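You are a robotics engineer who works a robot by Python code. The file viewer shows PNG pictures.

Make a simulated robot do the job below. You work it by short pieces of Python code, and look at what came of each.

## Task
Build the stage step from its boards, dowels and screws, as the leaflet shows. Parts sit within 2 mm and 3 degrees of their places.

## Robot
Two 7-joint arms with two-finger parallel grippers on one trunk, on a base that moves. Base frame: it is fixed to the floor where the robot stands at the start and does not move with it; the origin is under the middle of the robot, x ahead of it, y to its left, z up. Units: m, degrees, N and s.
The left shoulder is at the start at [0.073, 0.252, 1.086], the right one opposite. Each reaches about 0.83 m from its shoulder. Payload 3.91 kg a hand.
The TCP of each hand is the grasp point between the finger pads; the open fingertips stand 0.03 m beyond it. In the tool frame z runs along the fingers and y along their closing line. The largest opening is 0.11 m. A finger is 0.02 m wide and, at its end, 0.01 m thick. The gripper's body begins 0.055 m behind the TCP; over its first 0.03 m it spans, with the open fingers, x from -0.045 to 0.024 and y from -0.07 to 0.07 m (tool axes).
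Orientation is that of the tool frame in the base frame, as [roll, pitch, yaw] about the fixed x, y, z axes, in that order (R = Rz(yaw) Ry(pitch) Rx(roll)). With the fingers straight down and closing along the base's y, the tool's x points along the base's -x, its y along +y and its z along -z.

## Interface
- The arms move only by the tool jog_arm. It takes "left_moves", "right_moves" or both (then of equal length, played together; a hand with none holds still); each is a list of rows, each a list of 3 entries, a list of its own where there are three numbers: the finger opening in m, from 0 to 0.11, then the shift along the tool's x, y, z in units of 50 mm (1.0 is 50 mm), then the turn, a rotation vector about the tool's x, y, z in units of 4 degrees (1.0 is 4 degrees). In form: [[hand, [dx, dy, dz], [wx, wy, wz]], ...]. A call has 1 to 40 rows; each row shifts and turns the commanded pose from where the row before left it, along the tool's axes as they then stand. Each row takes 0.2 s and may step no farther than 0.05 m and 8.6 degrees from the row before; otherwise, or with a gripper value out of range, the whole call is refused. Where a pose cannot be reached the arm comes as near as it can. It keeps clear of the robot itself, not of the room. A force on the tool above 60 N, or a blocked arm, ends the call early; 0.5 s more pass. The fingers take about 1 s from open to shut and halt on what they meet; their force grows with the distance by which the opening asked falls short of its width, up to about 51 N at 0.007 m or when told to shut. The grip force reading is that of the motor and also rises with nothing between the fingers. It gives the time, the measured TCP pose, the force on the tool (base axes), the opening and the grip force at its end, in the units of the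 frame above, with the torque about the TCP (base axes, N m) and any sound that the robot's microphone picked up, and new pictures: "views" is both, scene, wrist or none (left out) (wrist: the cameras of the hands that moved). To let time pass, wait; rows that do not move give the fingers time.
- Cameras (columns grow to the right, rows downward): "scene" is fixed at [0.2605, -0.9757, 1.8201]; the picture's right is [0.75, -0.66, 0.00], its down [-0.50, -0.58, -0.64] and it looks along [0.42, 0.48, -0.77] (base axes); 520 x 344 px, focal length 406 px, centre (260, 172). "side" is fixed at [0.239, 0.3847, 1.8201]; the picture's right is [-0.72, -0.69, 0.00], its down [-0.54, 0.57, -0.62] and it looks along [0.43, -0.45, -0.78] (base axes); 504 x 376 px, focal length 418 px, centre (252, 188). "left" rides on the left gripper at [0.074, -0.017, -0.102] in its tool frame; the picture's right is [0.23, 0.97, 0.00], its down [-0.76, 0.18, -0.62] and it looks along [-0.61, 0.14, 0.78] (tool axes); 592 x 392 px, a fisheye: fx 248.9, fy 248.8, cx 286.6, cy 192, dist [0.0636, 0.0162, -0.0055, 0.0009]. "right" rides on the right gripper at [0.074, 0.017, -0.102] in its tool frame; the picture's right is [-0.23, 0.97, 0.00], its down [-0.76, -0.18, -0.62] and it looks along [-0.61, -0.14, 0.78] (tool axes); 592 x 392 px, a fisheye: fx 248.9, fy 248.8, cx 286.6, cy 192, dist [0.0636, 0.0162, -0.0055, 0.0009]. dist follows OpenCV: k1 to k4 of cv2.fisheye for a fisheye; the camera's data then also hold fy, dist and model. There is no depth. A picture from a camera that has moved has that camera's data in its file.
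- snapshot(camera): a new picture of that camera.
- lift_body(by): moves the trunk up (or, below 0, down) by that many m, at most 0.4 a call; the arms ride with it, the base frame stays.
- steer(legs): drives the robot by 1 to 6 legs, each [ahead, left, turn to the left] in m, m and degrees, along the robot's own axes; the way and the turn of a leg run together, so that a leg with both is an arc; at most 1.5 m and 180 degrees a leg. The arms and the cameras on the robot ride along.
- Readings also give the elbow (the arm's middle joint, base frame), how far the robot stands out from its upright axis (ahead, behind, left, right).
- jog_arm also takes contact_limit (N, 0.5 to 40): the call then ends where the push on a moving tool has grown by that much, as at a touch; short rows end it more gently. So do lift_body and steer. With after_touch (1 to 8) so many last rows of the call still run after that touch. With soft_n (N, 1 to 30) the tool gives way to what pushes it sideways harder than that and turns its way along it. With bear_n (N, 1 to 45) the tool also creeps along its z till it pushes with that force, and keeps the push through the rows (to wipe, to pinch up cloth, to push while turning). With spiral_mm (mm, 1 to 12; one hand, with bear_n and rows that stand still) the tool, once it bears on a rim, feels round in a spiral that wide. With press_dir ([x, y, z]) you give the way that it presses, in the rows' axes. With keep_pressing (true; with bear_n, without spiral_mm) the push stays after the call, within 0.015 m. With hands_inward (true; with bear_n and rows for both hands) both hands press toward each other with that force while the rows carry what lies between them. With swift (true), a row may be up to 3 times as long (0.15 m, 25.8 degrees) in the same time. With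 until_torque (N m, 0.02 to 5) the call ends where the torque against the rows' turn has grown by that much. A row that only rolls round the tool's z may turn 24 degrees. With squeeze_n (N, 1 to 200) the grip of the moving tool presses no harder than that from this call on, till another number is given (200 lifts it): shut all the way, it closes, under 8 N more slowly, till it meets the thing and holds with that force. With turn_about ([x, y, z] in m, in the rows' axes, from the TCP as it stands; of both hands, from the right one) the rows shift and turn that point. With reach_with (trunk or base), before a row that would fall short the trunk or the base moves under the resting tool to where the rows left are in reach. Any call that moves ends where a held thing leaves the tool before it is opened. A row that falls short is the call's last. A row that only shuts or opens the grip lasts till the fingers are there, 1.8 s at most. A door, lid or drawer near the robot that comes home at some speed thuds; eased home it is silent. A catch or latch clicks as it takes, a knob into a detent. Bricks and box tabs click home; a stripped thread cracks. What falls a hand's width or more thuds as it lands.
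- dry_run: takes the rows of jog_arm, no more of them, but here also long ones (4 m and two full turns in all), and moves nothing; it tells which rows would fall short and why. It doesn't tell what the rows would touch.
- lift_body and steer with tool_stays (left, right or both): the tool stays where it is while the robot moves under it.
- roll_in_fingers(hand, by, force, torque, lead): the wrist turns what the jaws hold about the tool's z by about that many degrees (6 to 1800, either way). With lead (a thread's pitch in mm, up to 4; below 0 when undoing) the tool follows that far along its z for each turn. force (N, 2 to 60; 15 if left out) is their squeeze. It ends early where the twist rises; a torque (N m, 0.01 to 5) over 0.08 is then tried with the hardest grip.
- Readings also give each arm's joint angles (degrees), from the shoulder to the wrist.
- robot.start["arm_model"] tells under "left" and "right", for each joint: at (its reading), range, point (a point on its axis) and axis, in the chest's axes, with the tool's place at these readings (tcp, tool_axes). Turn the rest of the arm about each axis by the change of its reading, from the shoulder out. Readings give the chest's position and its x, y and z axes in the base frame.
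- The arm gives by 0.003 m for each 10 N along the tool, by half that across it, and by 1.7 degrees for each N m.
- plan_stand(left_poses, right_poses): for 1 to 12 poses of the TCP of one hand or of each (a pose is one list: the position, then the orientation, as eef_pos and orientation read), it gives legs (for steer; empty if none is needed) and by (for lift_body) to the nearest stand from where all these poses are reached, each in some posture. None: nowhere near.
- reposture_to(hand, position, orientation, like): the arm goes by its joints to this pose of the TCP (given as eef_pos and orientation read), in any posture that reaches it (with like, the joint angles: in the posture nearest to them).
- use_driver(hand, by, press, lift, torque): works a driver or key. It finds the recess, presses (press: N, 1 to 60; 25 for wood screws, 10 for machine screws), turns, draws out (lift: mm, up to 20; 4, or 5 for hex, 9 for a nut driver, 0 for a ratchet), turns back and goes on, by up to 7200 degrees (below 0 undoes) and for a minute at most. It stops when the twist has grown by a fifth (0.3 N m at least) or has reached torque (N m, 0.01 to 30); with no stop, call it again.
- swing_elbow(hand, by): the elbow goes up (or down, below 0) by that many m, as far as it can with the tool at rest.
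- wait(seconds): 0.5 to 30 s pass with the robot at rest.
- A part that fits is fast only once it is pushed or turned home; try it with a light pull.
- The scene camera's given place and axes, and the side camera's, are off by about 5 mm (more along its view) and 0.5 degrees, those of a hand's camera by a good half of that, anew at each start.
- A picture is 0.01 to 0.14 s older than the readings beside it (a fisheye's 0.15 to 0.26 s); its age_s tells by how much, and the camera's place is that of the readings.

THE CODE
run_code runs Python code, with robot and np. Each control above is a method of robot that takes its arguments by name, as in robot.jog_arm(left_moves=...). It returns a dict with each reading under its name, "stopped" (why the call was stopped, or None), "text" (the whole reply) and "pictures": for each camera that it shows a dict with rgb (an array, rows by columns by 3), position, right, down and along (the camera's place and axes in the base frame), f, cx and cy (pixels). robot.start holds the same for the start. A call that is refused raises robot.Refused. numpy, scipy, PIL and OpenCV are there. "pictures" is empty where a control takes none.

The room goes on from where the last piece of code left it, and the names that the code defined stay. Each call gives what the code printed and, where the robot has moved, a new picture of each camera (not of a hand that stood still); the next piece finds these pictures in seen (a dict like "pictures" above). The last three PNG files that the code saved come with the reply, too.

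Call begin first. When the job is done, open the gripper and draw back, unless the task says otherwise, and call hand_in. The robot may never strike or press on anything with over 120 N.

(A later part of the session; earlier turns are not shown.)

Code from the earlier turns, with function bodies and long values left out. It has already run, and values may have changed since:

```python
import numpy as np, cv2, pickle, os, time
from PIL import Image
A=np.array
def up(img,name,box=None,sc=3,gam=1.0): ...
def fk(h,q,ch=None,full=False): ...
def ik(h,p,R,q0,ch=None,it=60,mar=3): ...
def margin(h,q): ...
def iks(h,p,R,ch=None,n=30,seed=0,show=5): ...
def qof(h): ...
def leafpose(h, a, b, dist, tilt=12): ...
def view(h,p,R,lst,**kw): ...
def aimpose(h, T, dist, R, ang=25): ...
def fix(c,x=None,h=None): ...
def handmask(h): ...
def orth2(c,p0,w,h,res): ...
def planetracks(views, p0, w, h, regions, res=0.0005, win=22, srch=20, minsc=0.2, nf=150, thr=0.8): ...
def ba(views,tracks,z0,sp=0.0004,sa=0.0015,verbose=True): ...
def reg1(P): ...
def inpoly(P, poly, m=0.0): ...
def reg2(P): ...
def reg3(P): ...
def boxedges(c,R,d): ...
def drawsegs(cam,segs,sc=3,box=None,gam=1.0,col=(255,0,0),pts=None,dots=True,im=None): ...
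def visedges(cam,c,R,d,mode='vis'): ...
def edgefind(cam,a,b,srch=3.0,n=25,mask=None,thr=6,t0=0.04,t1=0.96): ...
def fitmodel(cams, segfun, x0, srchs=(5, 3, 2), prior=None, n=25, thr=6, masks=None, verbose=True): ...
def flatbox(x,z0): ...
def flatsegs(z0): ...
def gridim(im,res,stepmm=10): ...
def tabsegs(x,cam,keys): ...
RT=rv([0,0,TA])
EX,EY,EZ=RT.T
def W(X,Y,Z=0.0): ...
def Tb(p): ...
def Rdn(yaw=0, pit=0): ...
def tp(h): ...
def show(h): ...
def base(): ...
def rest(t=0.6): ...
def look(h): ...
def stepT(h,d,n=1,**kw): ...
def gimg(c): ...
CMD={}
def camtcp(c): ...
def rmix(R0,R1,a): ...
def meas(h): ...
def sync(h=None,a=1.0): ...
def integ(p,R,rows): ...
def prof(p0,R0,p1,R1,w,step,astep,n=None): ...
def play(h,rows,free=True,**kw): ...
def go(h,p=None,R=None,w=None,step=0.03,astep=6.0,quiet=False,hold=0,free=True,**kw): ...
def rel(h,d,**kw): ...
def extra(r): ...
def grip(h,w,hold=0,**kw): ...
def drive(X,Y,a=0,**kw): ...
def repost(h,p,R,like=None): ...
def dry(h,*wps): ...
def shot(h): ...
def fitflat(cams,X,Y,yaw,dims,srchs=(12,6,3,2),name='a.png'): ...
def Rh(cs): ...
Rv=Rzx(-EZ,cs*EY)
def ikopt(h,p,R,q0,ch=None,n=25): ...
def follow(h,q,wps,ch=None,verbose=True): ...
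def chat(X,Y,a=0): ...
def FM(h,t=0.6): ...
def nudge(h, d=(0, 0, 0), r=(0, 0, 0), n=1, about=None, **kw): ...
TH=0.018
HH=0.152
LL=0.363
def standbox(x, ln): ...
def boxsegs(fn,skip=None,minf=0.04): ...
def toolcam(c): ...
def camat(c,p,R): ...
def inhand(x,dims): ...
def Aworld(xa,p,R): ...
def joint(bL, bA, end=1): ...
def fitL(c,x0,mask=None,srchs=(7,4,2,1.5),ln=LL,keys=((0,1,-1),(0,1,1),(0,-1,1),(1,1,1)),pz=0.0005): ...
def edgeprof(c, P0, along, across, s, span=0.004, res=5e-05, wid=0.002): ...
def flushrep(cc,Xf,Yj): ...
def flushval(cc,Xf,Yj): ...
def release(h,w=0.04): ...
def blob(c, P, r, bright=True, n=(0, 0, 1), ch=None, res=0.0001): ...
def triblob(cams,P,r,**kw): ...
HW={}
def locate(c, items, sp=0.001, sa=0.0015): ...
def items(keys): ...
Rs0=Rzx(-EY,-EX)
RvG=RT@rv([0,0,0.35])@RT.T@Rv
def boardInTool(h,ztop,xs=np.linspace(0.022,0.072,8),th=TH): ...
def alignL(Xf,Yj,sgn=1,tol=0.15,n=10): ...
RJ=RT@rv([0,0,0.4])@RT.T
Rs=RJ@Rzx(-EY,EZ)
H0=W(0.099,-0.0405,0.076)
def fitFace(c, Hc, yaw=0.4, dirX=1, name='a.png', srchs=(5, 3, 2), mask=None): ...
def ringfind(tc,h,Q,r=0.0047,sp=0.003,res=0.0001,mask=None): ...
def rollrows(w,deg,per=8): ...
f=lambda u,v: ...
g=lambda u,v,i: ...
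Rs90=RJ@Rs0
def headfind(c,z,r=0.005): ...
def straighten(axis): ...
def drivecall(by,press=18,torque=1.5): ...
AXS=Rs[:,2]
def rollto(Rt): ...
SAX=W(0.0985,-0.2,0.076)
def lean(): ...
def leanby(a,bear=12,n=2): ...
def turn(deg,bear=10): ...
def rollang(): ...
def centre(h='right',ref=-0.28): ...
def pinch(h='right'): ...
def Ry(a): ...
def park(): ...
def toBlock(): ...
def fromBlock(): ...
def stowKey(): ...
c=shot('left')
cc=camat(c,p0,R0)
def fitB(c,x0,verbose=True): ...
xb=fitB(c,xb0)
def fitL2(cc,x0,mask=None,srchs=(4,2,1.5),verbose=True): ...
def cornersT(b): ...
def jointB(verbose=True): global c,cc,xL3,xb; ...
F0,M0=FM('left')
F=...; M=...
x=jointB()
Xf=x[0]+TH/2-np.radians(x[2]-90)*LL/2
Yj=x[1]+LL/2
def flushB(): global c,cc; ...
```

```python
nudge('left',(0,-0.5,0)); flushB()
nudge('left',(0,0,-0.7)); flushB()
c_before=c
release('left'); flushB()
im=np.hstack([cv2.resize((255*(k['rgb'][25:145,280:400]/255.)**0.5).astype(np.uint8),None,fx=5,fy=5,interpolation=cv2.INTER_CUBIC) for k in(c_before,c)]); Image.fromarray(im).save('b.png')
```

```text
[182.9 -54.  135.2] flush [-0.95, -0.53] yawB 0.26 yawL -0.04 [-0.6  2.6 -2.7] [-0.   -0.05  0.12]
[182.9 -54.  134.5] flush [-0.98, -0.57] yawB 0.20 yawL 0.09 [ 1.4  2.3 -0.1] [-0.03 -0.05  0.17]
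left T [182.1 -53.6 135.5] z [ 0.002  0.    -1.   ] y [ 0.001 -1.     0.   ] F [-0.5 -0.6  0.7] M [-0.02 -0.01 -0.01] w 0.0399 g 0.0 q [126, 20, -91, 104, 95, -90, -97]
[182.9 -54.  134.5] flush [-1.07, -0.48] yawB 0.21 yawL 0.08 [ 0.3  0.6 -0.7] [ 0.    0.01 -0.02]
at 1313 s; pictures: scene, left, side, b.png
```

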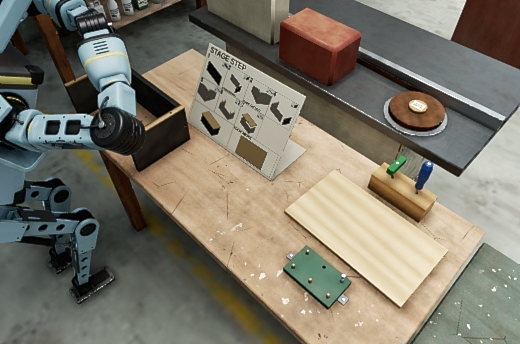

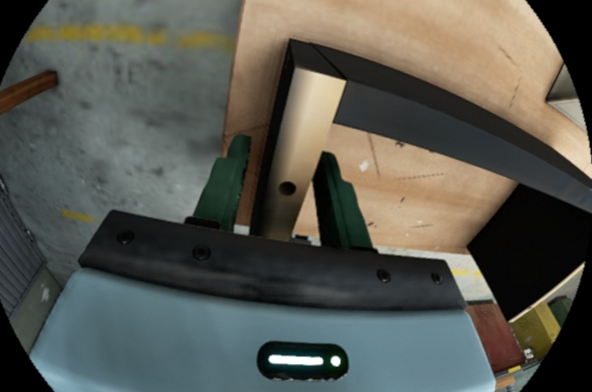

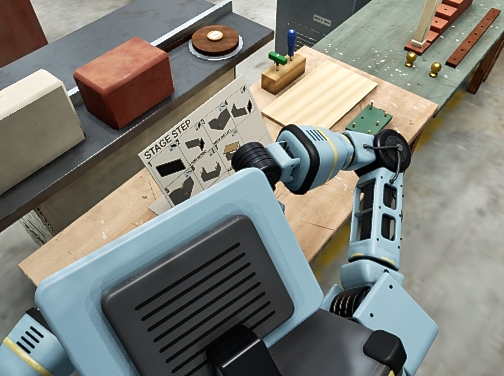

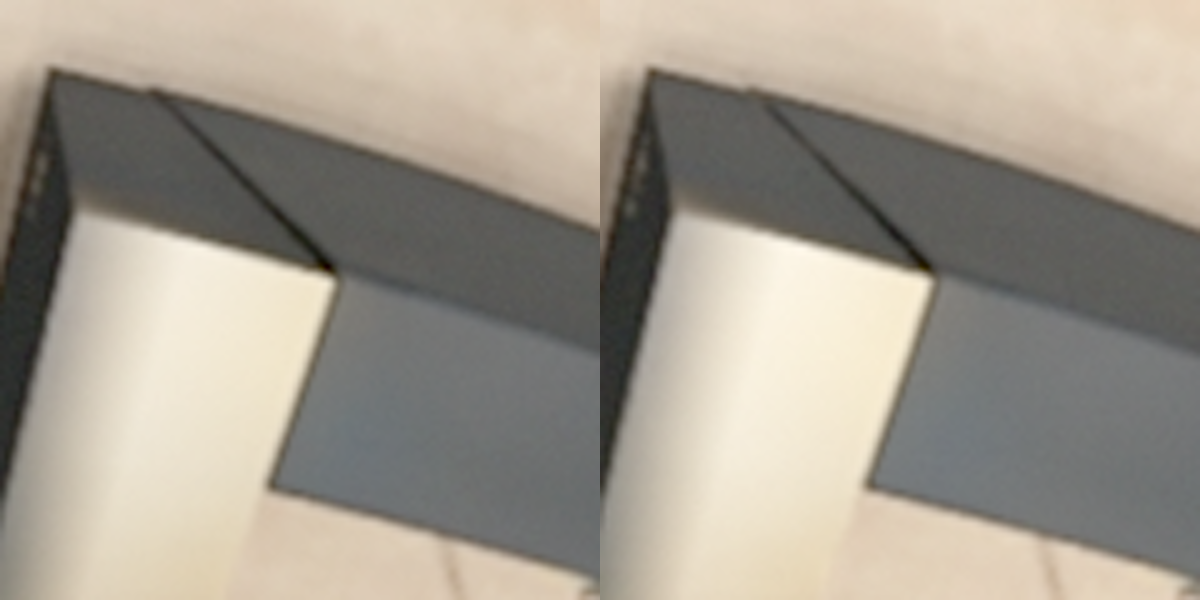

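```python
nudge('left',(0,0.4,0.7)); pinch('left'); flushB()
nudge('left',(0,0.4,0.3)); 
for i in range(6):
    fl=flushB(); e=np.mean(fl)
    if abs(e)<0.25: break
    nudge('left',(float(np.clip(-e*0.6,-0.5,0.5)),0,0))
for i in range(4):
    nudge('left',(0,-0.4,0)); fl=flushB(); F,M=FM('left')
    if F[1]>1.8: break
up(c,'b.png',(280,25,400,145),6,gam=0.5)
```

```text
left T [183.  -53.1 135.1] z [ 0.002 -0.    -1.   ] y [-0.003 -1.     0.   ] F [-0.1  0.3  0.8] M [0.   0.02 0.12] w 0.0179 g 50.6 q [126, 20, -91, 104, 95, -90, -97]
[182.9 -53.6 135.2] flush [-0.83, -0.39] yawB 0.06 yawL 0.11 [ 0.1  0.9 -0.3] [ 0.01 -0.02  0.15]
[182.9 -53.2 135.5] flush [-0.86, -0.31] yawB 0.06 yawL 0.11 [0.7 0.  0.5] [0.   0.02 0.13]
[183.3 -53.2 135.5] flush [-0.8, -0.32] yawB -0.07 yawL 0.15 [ 0.1  0.5 -0.2] [-0.02 -0.04  0.03]
[183.6 -53.2 135.5] flush [-0.75, -0.28] yawB -0.09 yawL 0.13 [-0.2 -0.2 -0.1] [ 0.05 -0.02  0.03]
[183.9 -53.2 135.5] flush [0.06, 0.41] yawB -0.20 yawL 0.09 [-0.5 -0.2 -0.4] [-0.03 -0.05  0.04]
[183.9 -53.6 135.5] flush [0.22, 0.49] yawB -0.13 yawL 0.05 [ 0.2  2.6 -0.1] [ 0.01 -0.    0.06]
at 1326 s; pictures: scene, left, side, b.png
```

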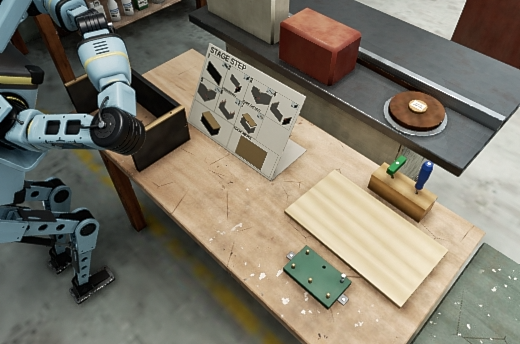

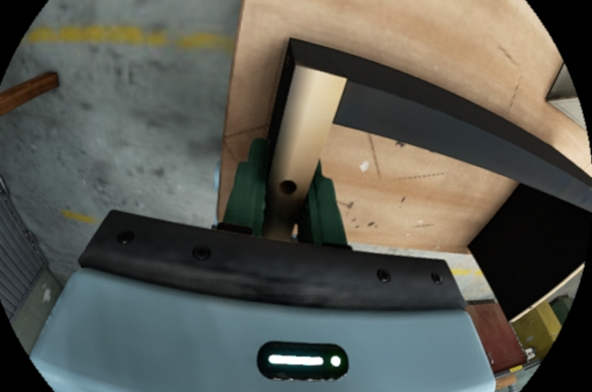

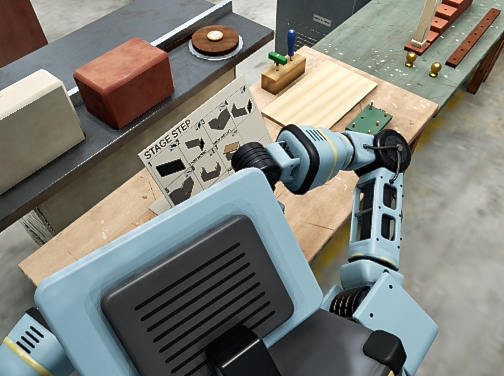

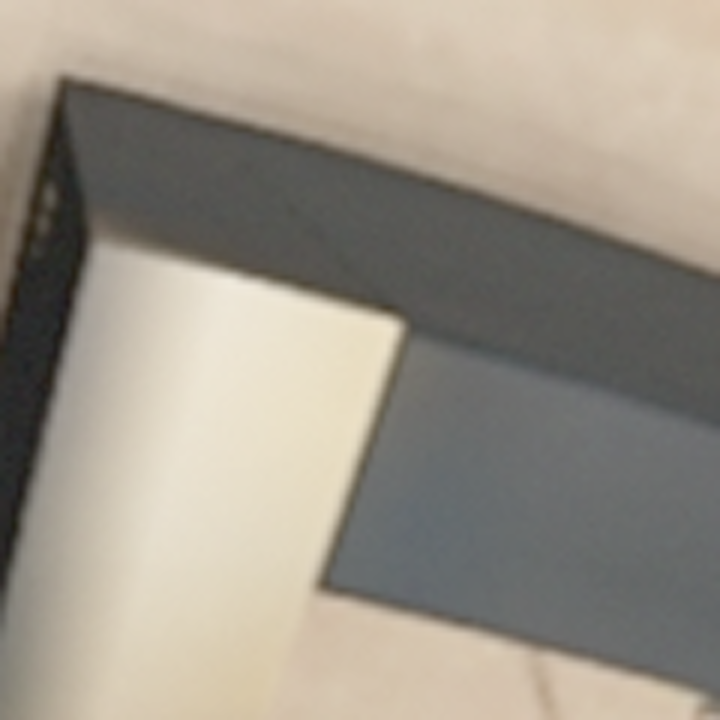

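```python
release('left'); flushB()
p0,R0=camtcp(c); CBf=cornersT(Aworld(xb,p0,R0)); print({k:np.round(v,1).tolist() for k,v in CBf.items()})
rel('left',[0,0,0.06],step=0.012,quiet=True); cu1=shot('left')
rel('left',[0,0,0.08],step=0.02,quiet=True); cu2=shot('left')
print(flushval(cu1,CBf[(1,1,-1)][0]/1000,CBf[(1,1,-1)][1]/1000))
up(cu1,'a.png',sc=2,gam=0.7); up(cu2,'b.png',sc=2,gam=0.7); show('left')
print({k:np.round(Tb(v),4) for k,v in HW.items()}); print(np.round(RT.T@Rs,3),np.round(RT.T@Rs0,3),np.round(RT.T@Rs90,3),np.round(RT.T@Rv,3),np.round(RT.T@RvG,3),np.round(RT.T@RJ@RT,4),Tb(SAX),RT.T@AXS,Tb(H0))
```

```text
left T [183.2 -54.2 133.7] z [ 0.003 -0.002 -1.   ] y [-0.004 -1.     0.002] F [-0.7  0.3  0. ] M [ 0.02 -0.   -0.01] w 0.0396 g 0.0 q [126, 20, -91, 103, 94, -90, -97]
[183.9 -53.6 135.5] flush [0.09, 0.55] yawB -0.05 yawL 0.09 [ 0.3 -0.1  1.2] [-0.02 -0.02  0.02]
{(-1, -1, -1): [25.4, -44.4, 151.3], (-1, -1, 1): [25.3, -44.3, -0.7], (-1, 1, -1): [25.4, -62.4, 151.3], (-1, 1, 1): [25.3, -62.3, -0.7], (1, -1, -1): [245.4, -44.6, 151.1], (1, -1, 1): [245.3, -44.5, -0.9], (1, 1, -1): [245.4, -62.6, 151.1], (1, 1, 1): [245.3, -62.5, -0.9]}
[0.19, 0.91]
left T [181.6 -51.3 275.5] z [ 0.003 -0.002 -1.   ] y [-0.004 -1.     0.002] F [-0.2  0.9 -0.5] M [0.   0.02 0.04] w 0.0396 g 0.1 q [137, 19, -82, 96, 107, -101, -100]
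{'s1': array([ 0.1778, -1.1064,  0.0558]), 's2': array([ 0.1777, -1.1663,  0.0554]), 'd1': array([ 0.1782, -1.0464,  0.0351]), 'd2': array([ 0.1181, -1.0464,  0.0349]), 'd3': array([ 0.118 , -1.1064,  0.0348]), 'd4': array([ 0.1179, -1.1666,  0.0349])}
[[ 0.    -1.     0.007]
 [ 0.    -0.007 -1.   ]
 [ 1.     0.     0.   ]] [[-1.  0. -0.]
 [-0.  0. -1.]
 [ 0. -1.  0.]] [[-1.     0.     0.007]
 [-0.007  0.    -1.   ]
 [ 0.    -1.     0.   ]] [[-0. -1.  0.]
 [-1. -0.  0.]
 [ 0.  0. -1.]] [[ 0.006 -1.     0.   ]
 [-1.    -0.006  0.   ]
 [ 0.     0.    -1.   ]] [[ 1.    -0.007  0.   ]
 [ 0.007  1.     0.   ]
 [ 0.     0.     1.   ]] [ 0.0985 -0.2     0.076 ] [ 0.007 -1.     0.   ] [ 0.099  -0.0405  0.076 ]
at 1334 s; pictures: scene, left, side, a.png, b.png
```

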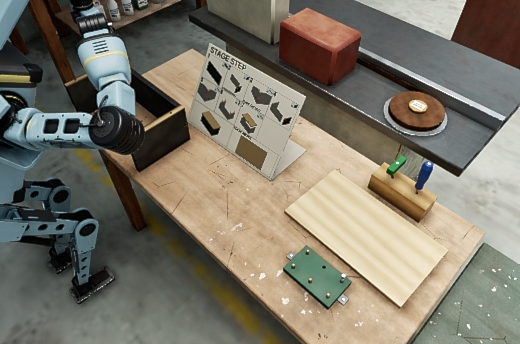

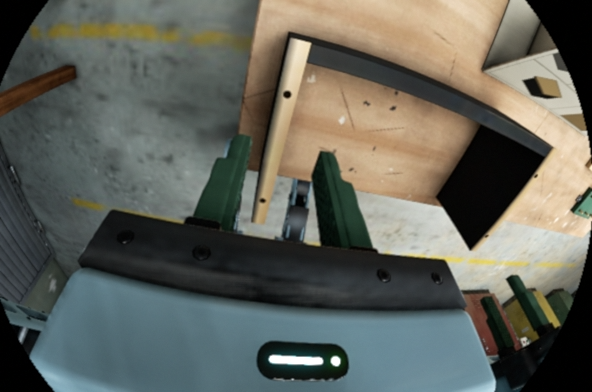

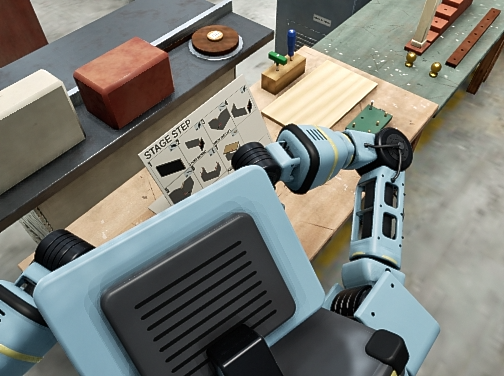

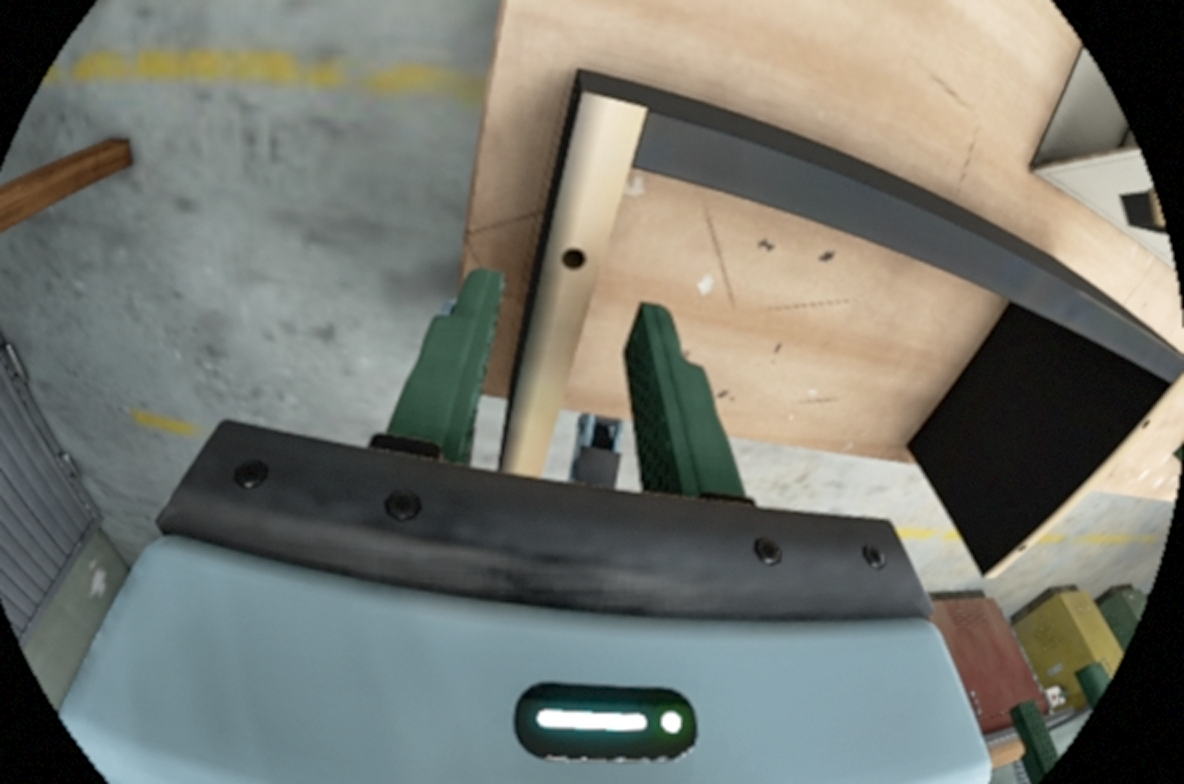

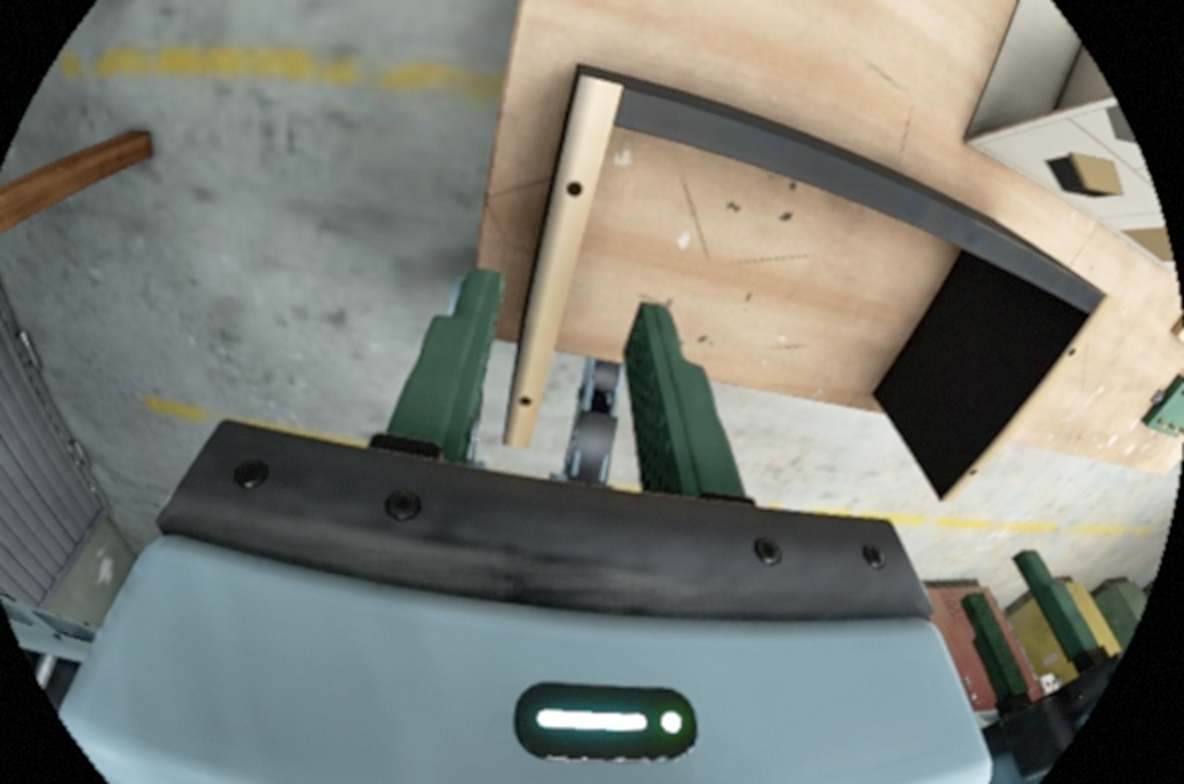

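```python
XF2=0.2450; YO2=-0.0445; H2=W(XF2-0.009,YO2,0.076)
go('left',W(0.14,0.02,0.30),Rdn(90),w=0.03,astep=8,quiet=True); go('left',W(0.12,0.05,0.29),Rdn(0),astep=8)
drive(-0.42,-0.10); drive(-0.42,-1.20); drive(-0.38,-1.20)
S2=HW['s2'].copy(); t=Tb(S2)
dry('left',(W(t[0],t[1],0.2),Rdn()),(W(t[0],t[1],0.0675),Rdn())); show('left'); show('right')
```

```text
go err 10.5mm 10.2deg left T [144.2  11.  296.6] z [ 0.002 -0.001 -1.   ] y [-0.984 -0.176 -0.002] F [-0.9 -0.1  0.7] M [-0.   -0.03  0.  ] w 0.0298 g 0.0 q [128, 27, -64, 108, 106, -115, -173]
  > left hand out of reach, approached as far as the arm can: row 12 (row 12: joint 6, 7 at its end (1 is at the shoulder); short by 0.006 m and 7.0 degrees)
go err 46.5mm 100.3deg left T [144.4  10.9 295.5] z [ 0.002 -0.001 -1.   ] y [-0.984 -0.178 -0.002] F [-0.3  0.4 -0.4] M [-0.02 -0.03  0.05] w 0.0298 g 0.1 q [128, 27, -64, 108, 106, -115, -172]
  > left hand out of reach, approached as far as the arm can: row 1 (row 1: joint 6, 7 at its end (1 is at the shoulder); short by 0.002 m and 4.0 degrees)
base [-0.4145 -0.1011  0.1508] None
base [-0.4227 -1.2173 -0.6492] None
base [-0.3817 -1.2019 -0.1492] None
7 9 left hand would fall short: row 1, 2, 3, 4, 5, 6, 7, 8, 9 (row 1: joint 6, 7 at its end (1 is at the shoulder); short by 0.025 m and 14.0 degrees; another posture of the arm reaches the last pose; with reach_with the robot looks for a place from which the rows are in reach)
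left T [   42.4 -1095.8   296.7] z [ 0.  0. -1.] y [-0.983 -0.183 -0.   ] F [ 0.1  0.9 -0.1] M [0.   0.02 0.01] w 0.0298 g 0.0 q [128, 27, -64, 108, 106, -115, -172]
right T [  -29.1 -1476.1   287.4] z [ 0.007  0.    -1.   ] y [-1.    -0.001 -0.007] F [-0.5 -0.6  0. ] M [0.02 0.01 0.  ] w 0.0399 g 0.0 q [148, 65, -84, 129, 119, -106, -21]
at 1352 s; pictures: scene, right, left, side
```

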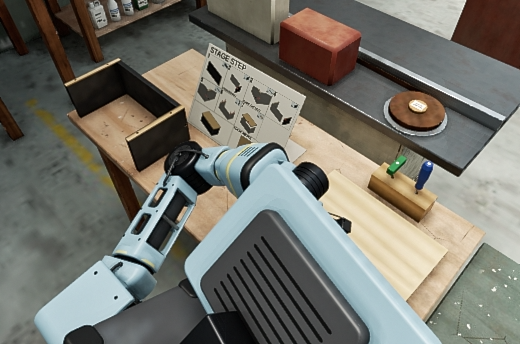

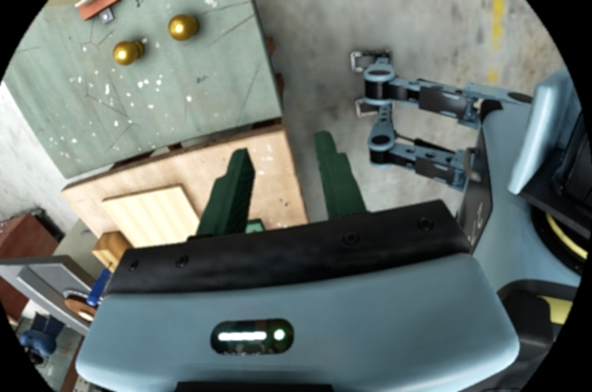

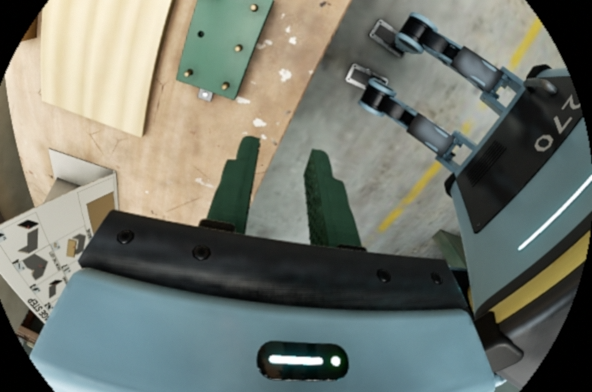

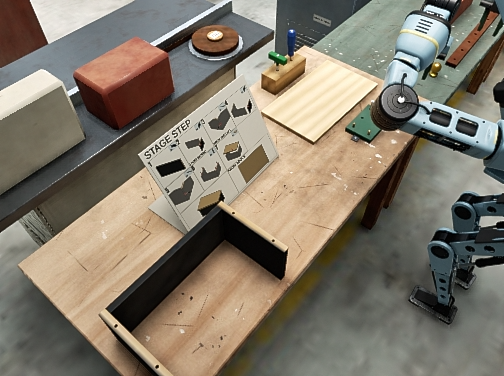

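```python
pc=W(0.05,-1.10,0.27)
for a in(180,270,360): go('left',pc,Rdn(a),astep=8,quiet=True)
show('left')
dry('left',(W(t[0],t[1],0.2),Rdn()),(W(t[0],t[1],0.0675),Rdn()))
go('left',W(t[0],t[1],0.2),Rdn(),quiet=True); go('left',W(t[0],t[1],0.11),Rdn(),step=0.02)
c=shot('left'); pl,Rl_=locate(c,items(['d1','d2','d3','d4','s2'])); cc=camat(c,pl,Rl_)
print(np.round(Tb(pl)*1000,1),np.round(Tb(CMD['left'][0])*1000,1))
Image.fromarray(drawsegs(cc,[],3,(130,20,470,260),pts=[HW[k] for k in('d1','d2','d3','d4','s2')])).save('a.png')
```

```text
left T [   50.7 -1100.1   270.1] z [-0.002 -0.003 -1.   ] y [ 0.001  1.    -0.003] F [ 0.5  0.1 -0.6] M [ 0.    0.   -0.02] w 0.0298 g 0.1 q [152, 30, -99, 109, 118, -88, 77]
3 5 every row is in reach
go err 2.5mm 0.2deg left T [  177.8 -1163.8   110.1] z [-0.002 -0.003 -1.   ] y [ 0.001  1.    -0.003] F [-0.2 -0.3  0.5] M [-0.   -0.01  0.02] w 0.0298 g 0.0 q [134, 11, -110, 79, 107, -76, 64]
locate n 5 res px 0.06 shift [ 0.5177  0.8648 -0.1701] [-0.0005 -0.0044 -0.0107]
[  178.2 -1164.9   109.6] [  177.7 -1166.    110. ]
at 1365 s; pictures: scene, left, side, a.png
```

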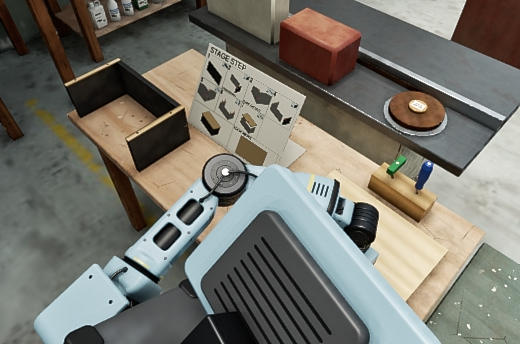

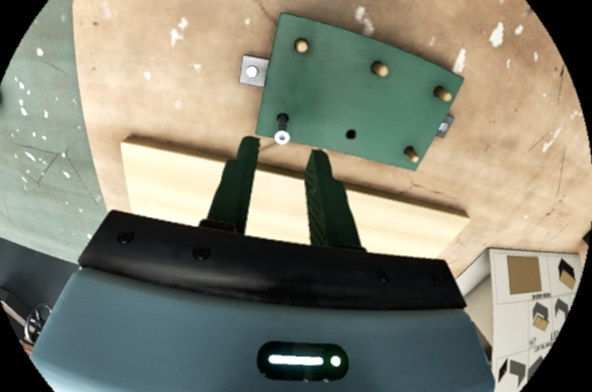

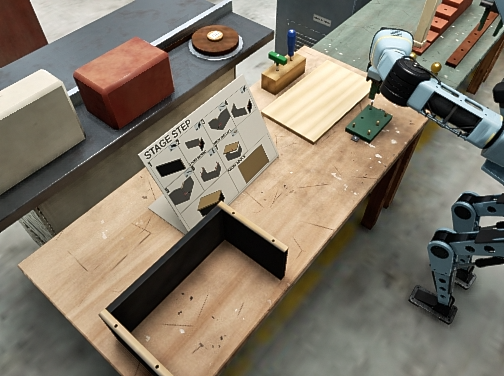

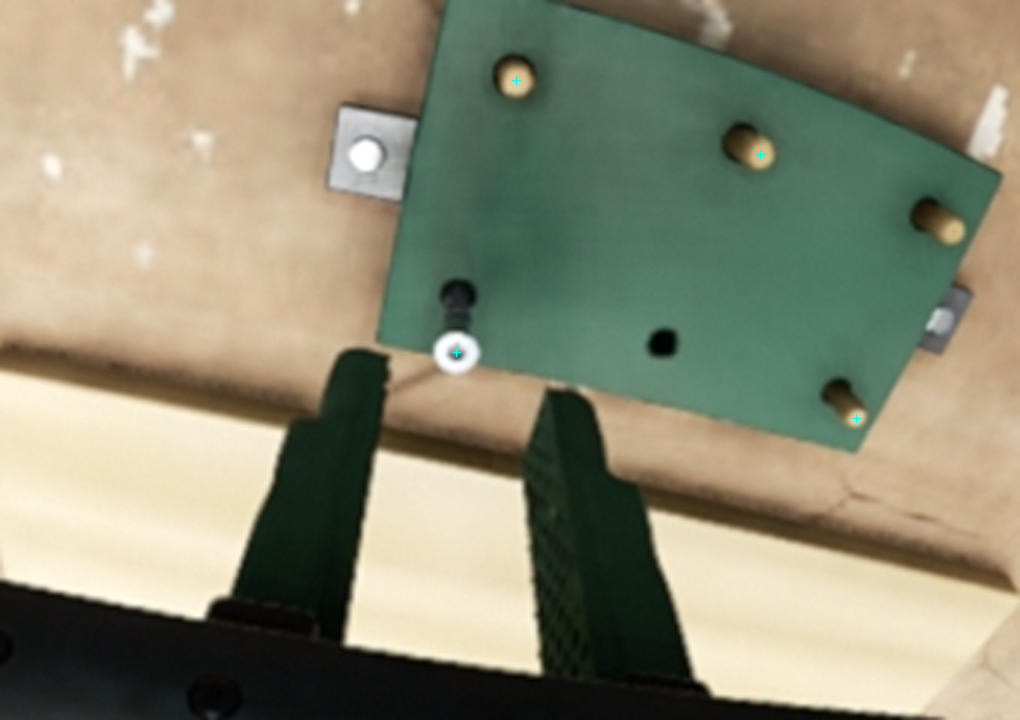

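```python
d=Tb(S2)-Tb(pl); nudge('left',(d[0]*1000,d[1]*1000,-25),n=4)
c=shot('left'); pl,Rl_=locate(c,items(['d1','d2','d3','d4','s2'])); d=Tb(S2)-Tb(pl); print(np.round(d*1000,2))
nudge('left',(d[0]*800,d[1]*800,(0.0675-Tb(pl)[2])*1000),n=4)
c=shot('left'); pl,Rl_=locate(c,items(['d1','d2','d3','d4'])); d=Tb(S2)-Tb(pl); print(np.round(d*1000,2)); print(headfind(c,-d[2])*1000)
up(c,'a.png',(200,90,400,260),5)
```

```text
locate n 5 res px 0.11 shift [ 0.2556 -0.7188 -1.3569] [ 0.0009 -0.0103  0.1081]
[  0.5    0.13 -28.85]
locate n 4 res px 0.11 shift [ 0.4267  0.5986 -0.1142] [ 0.0096 -0.0017  0.1059]
[ -0.73   0.23 -11.84]
[-0.8346  7.3589 11.8436]
at 1368 s; pictures: scene, left, side, a.png
```

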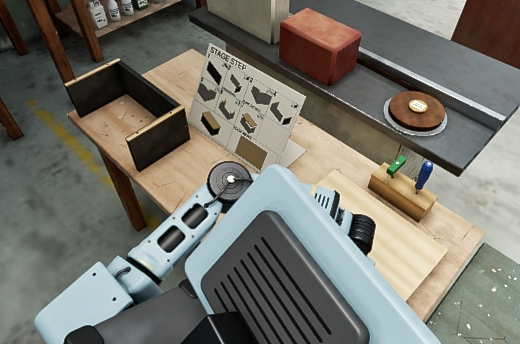

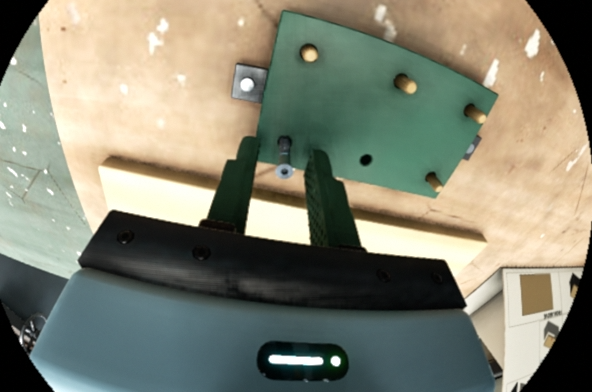

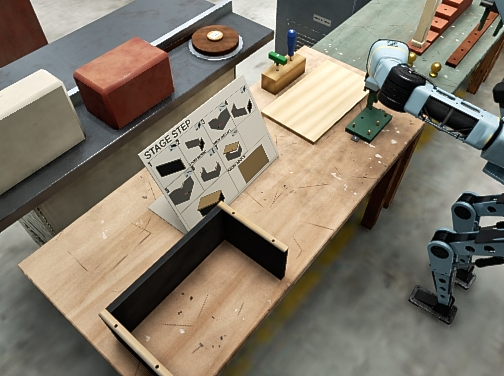

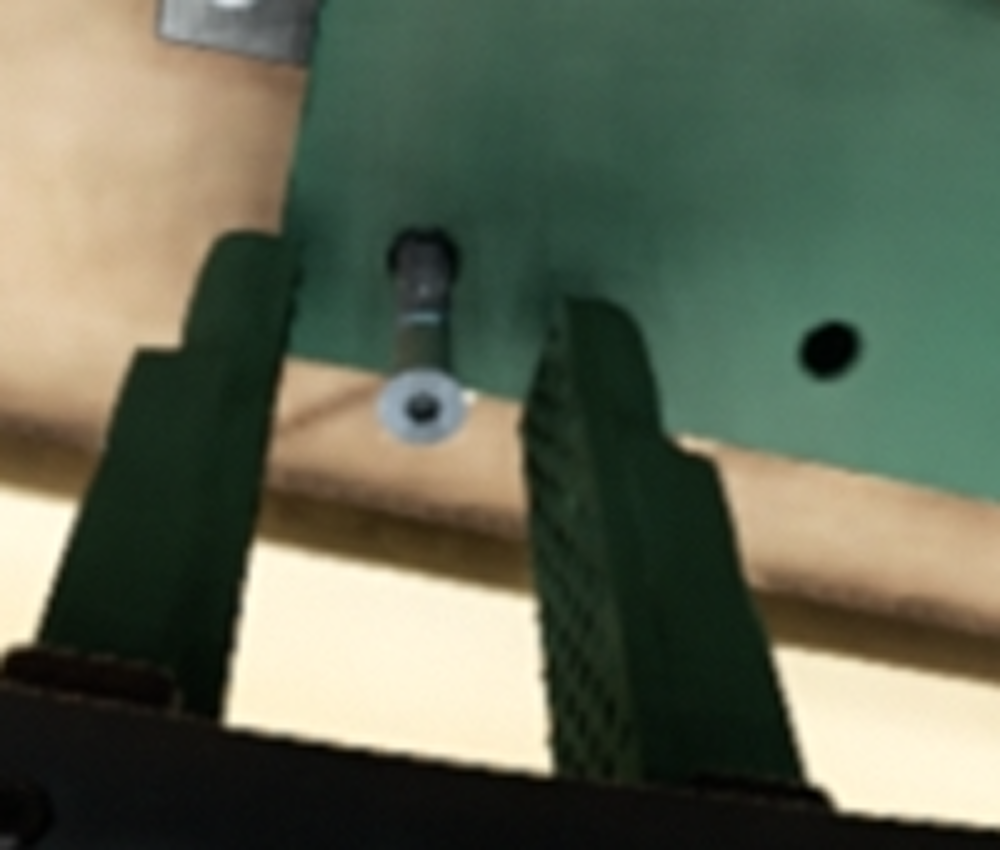

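```python
nudge('left',(-0.5,0,0))
grip('left',0.014,hold=2); grip('left',0.0,hold=3); cg=shot('left')
r=nudge('left',(0,0,20),n=8); show('left'); extra(r)
rel('left',[0,0,0.06],step=0.015); cg2=shot('left')
def toolview(c,box=(245,90,335,200),sc=8,tipz=0.0615,gam=0.6):
    return drawsegs(toolcam(c),[(A([0,y,0.012]),A([0,y,tipz])) for y in(-0.0035,0.0035)],sc,box,gam=gam,pts=[A([0,0,tipz]),A([0,0,0.0118])])
Image.fromarray(np.hstack([toolview(cg),toolview(cg2)])).save('a.png')
```

```text
left T [  178.7 -1167.6    68.2] z [-0.002 -0.003 -1.   ] y [ 0.001  1.    -0.003] F [ 0.3 -0.6  0. ] M [ 0.03 -0.    0.03] w 0.0137 g 0.1 q [130, 11, -111, 78, 103, -73, 64]
left T [  178.7 -1167.5    68.2] z [-0.002 -0.003 -1.   ] y [ 0.001  1.    -0.003] F [ 0.   0.2 -0.3] M [-0.02  0.01 -0.01] w 0.0083 g 50.6 q [130, 11, -111, 78, 103, -73, 64]
left T [  177.5 -1168.3    86.7] z [-0.002 -0.003 -1.   ] y [ 0.001  1.    -0.003] F [-0.9 -0.2  0.3] M [-0.02 -0.02 -0.02] w 0.0083 g 51.1 q [131, 11, -111, 78, 104, -74, 64]
go err 1.5mm 0.2deg left T [  175.9 -1167.    148.9] z [-0.002 -0.003 -1.   ] y [ 0.001  1.    -0.003] F [-0.5  0.5 -0.1] M [-0.01 -0.01 -0.01] w 0.0083 g 51.1 q [136, 12, -106, 79, 107, -80, 63]
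at 1375 s; pictures: scene, left, side, a.png
```

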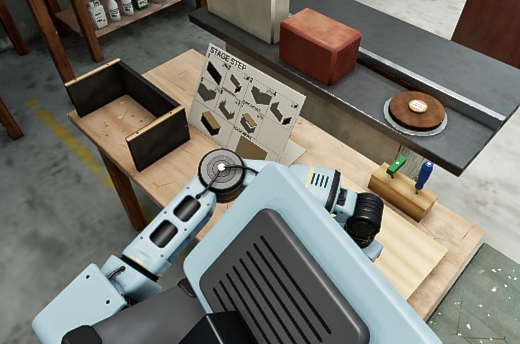

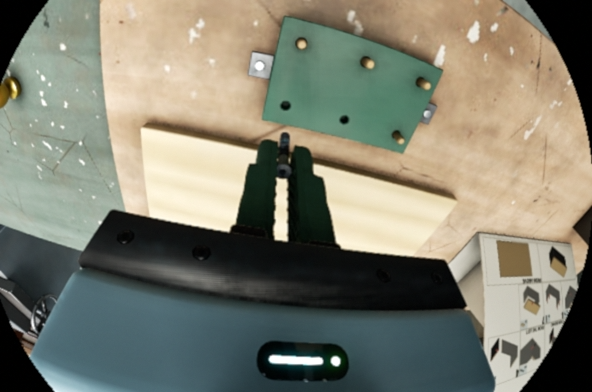

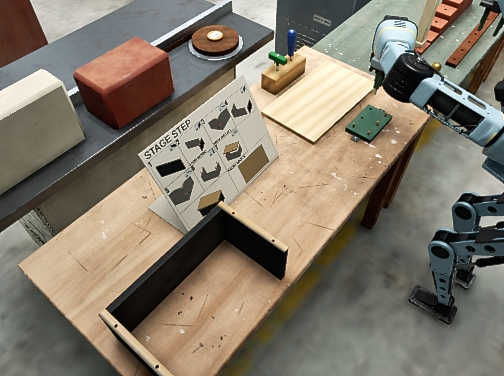

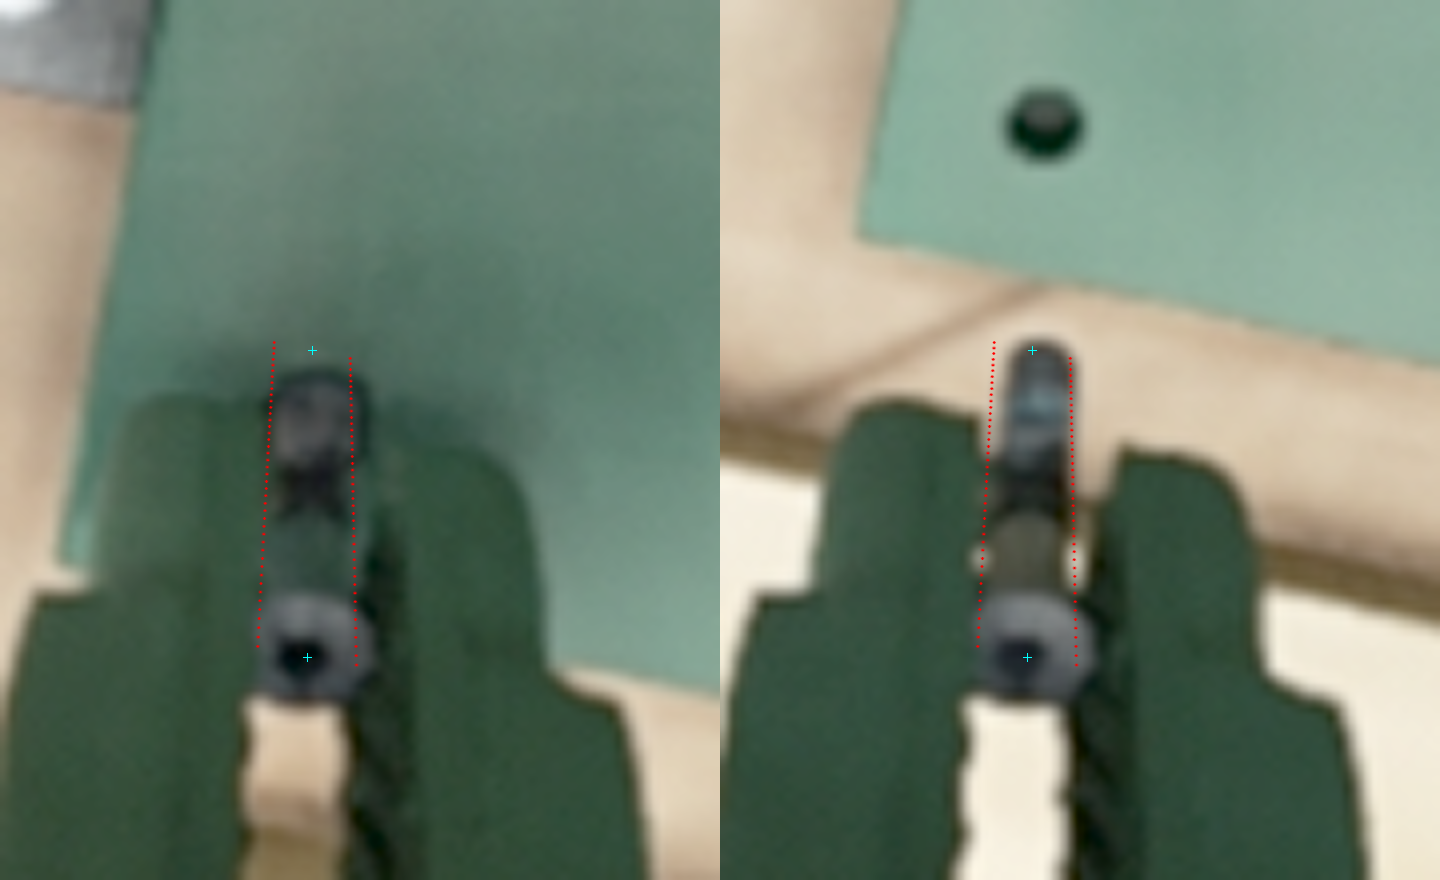

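```python
go('left',W(0.10,-1.10,0.29),Rdn(),quiet=True); go('left',W(0.02,-1.00,0.29),Rdn(),quiet=True)
drive(-0.42,-1.19); drive(-0.42,-0.085); drive(-0.245,-0.085)
show('left'); show('right')
Rv0=Rv.copy()
dry('right',(W(0.236,-0.222,0.26),Rv),(W(0.236,-0.222,0.124),Rv))
dry('left',(W(0.19,0.0,0.27),Rdn(-90)),(W(0.20,-0.04,0.235),Rdn(-180)))
dry('left',(W(0.236,0.14,0.22),Rdn()),(W(0.236,0.11,0.12),Rs0),(W(0.236,0.08,0.075),Rs),(W(0.236,0.0,0.075),Rs))
```

```text
base [-0.4165 -1.1845  0.3508] None
base [-0.4157 -0.0849  0.0508] None
base [-0.2447 -0.0823  0.0508] None
left T [155.9 114.  289.1] z [ 0.002  0.003 -1.   ] y [0.001 1.    0.003] F [ 0.4  0.9 -0.2] M [0.03 0.01 0.01] w 0.0083 g 51.1 q [154, 48, -96, 120, 118, -95, 72]
right T [ 109.2 -361.5  287.2] z [ 0.005  0.    -1.   ] y [-1.    -0.003 -0.005] F [-0.4 -0.5  0.5] M [-0.01  0.01  0.01] w 0.0399 g 0.0 q [148, 65, -84, 130, 118, -105, -21]
3 5 every row is in reach
6 12 every row is in reach
2 8 15 16 every row is in reach
at 1393 s; pictures: scene, right, left, side
```

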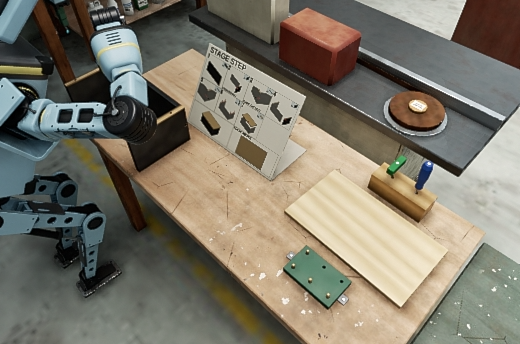

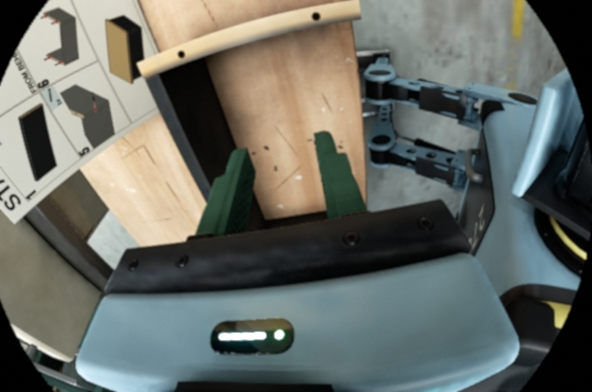

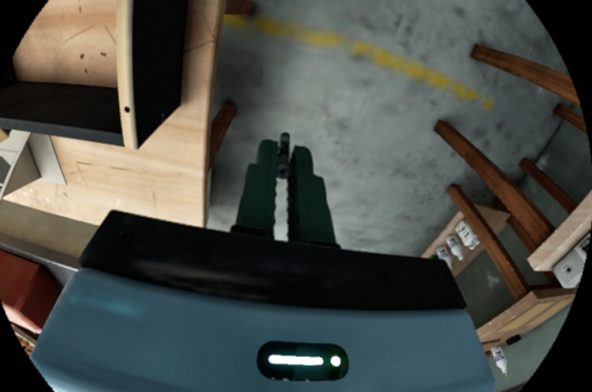

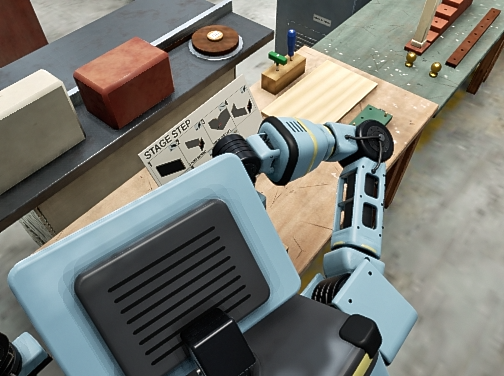

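```python
go('right',W(0.236,-0.222,0.26),Rv,w=0.04,quiet=True); go('right',W(0.236,-0.222,0.195),Rv,step=0.02)
cr=shot('right'); bL=standbox([0.236,-0.244,90.1,0],LL)
Image.fromarray(drawsegs(cr,[(e[0],e[1]) for e in visedges(cr,*bL)],2,gam=0.6)).save('a.png')
c,a,b=boardInTool('right',Tb(CMD['right'][0])[2]-HH)
go('left',W(0.19,0.02,0.27),Rdn(-90),astep=8,quiet=True); go('left',W(0.195,-0.035,0.232),Rdn(-180),astep=8)
c=shot('left'); print(flushval(c,XF2,-0.0625)); up(c,'b.png',(260,10,400,130),6,gam=0.5)
```

```text
go err 2.1mm 0.2deg right T [ 234.7 -221.8  193.3] z [ 0.    -0.002 -1.   ] y [-1.    -0.003 -0.   ] F [ 0.   0.2 -0.5] M [-0.03  0.    0.01] w 0.0399 g 0.1 q [135, 35, -94, 107, 102, -91, -18]
edges [-1.88 -1.81 -1.76 -1.75 -1.64 -1.64 -1.67 -1.59] [-0.9  -0.97 -0.92 -0.9  -0.8  -0.73 -0.71 -0.65]
go err 1.4mm 0.4deg left T [194.2 -34.6 233.1] z [-0.     0.005 -1.   ] y [ 0.004 -1.    -0.005] F [ 0.5 -0.9  0.8] M [0.   0.03 0.  ] w 0.0083 g 50.8 q [132, 22, -81, 106, 103, -100, -94]
[0.23, 0.83]
at 1404 s; pictures: scene, right, left, side, a.png, b.png
```

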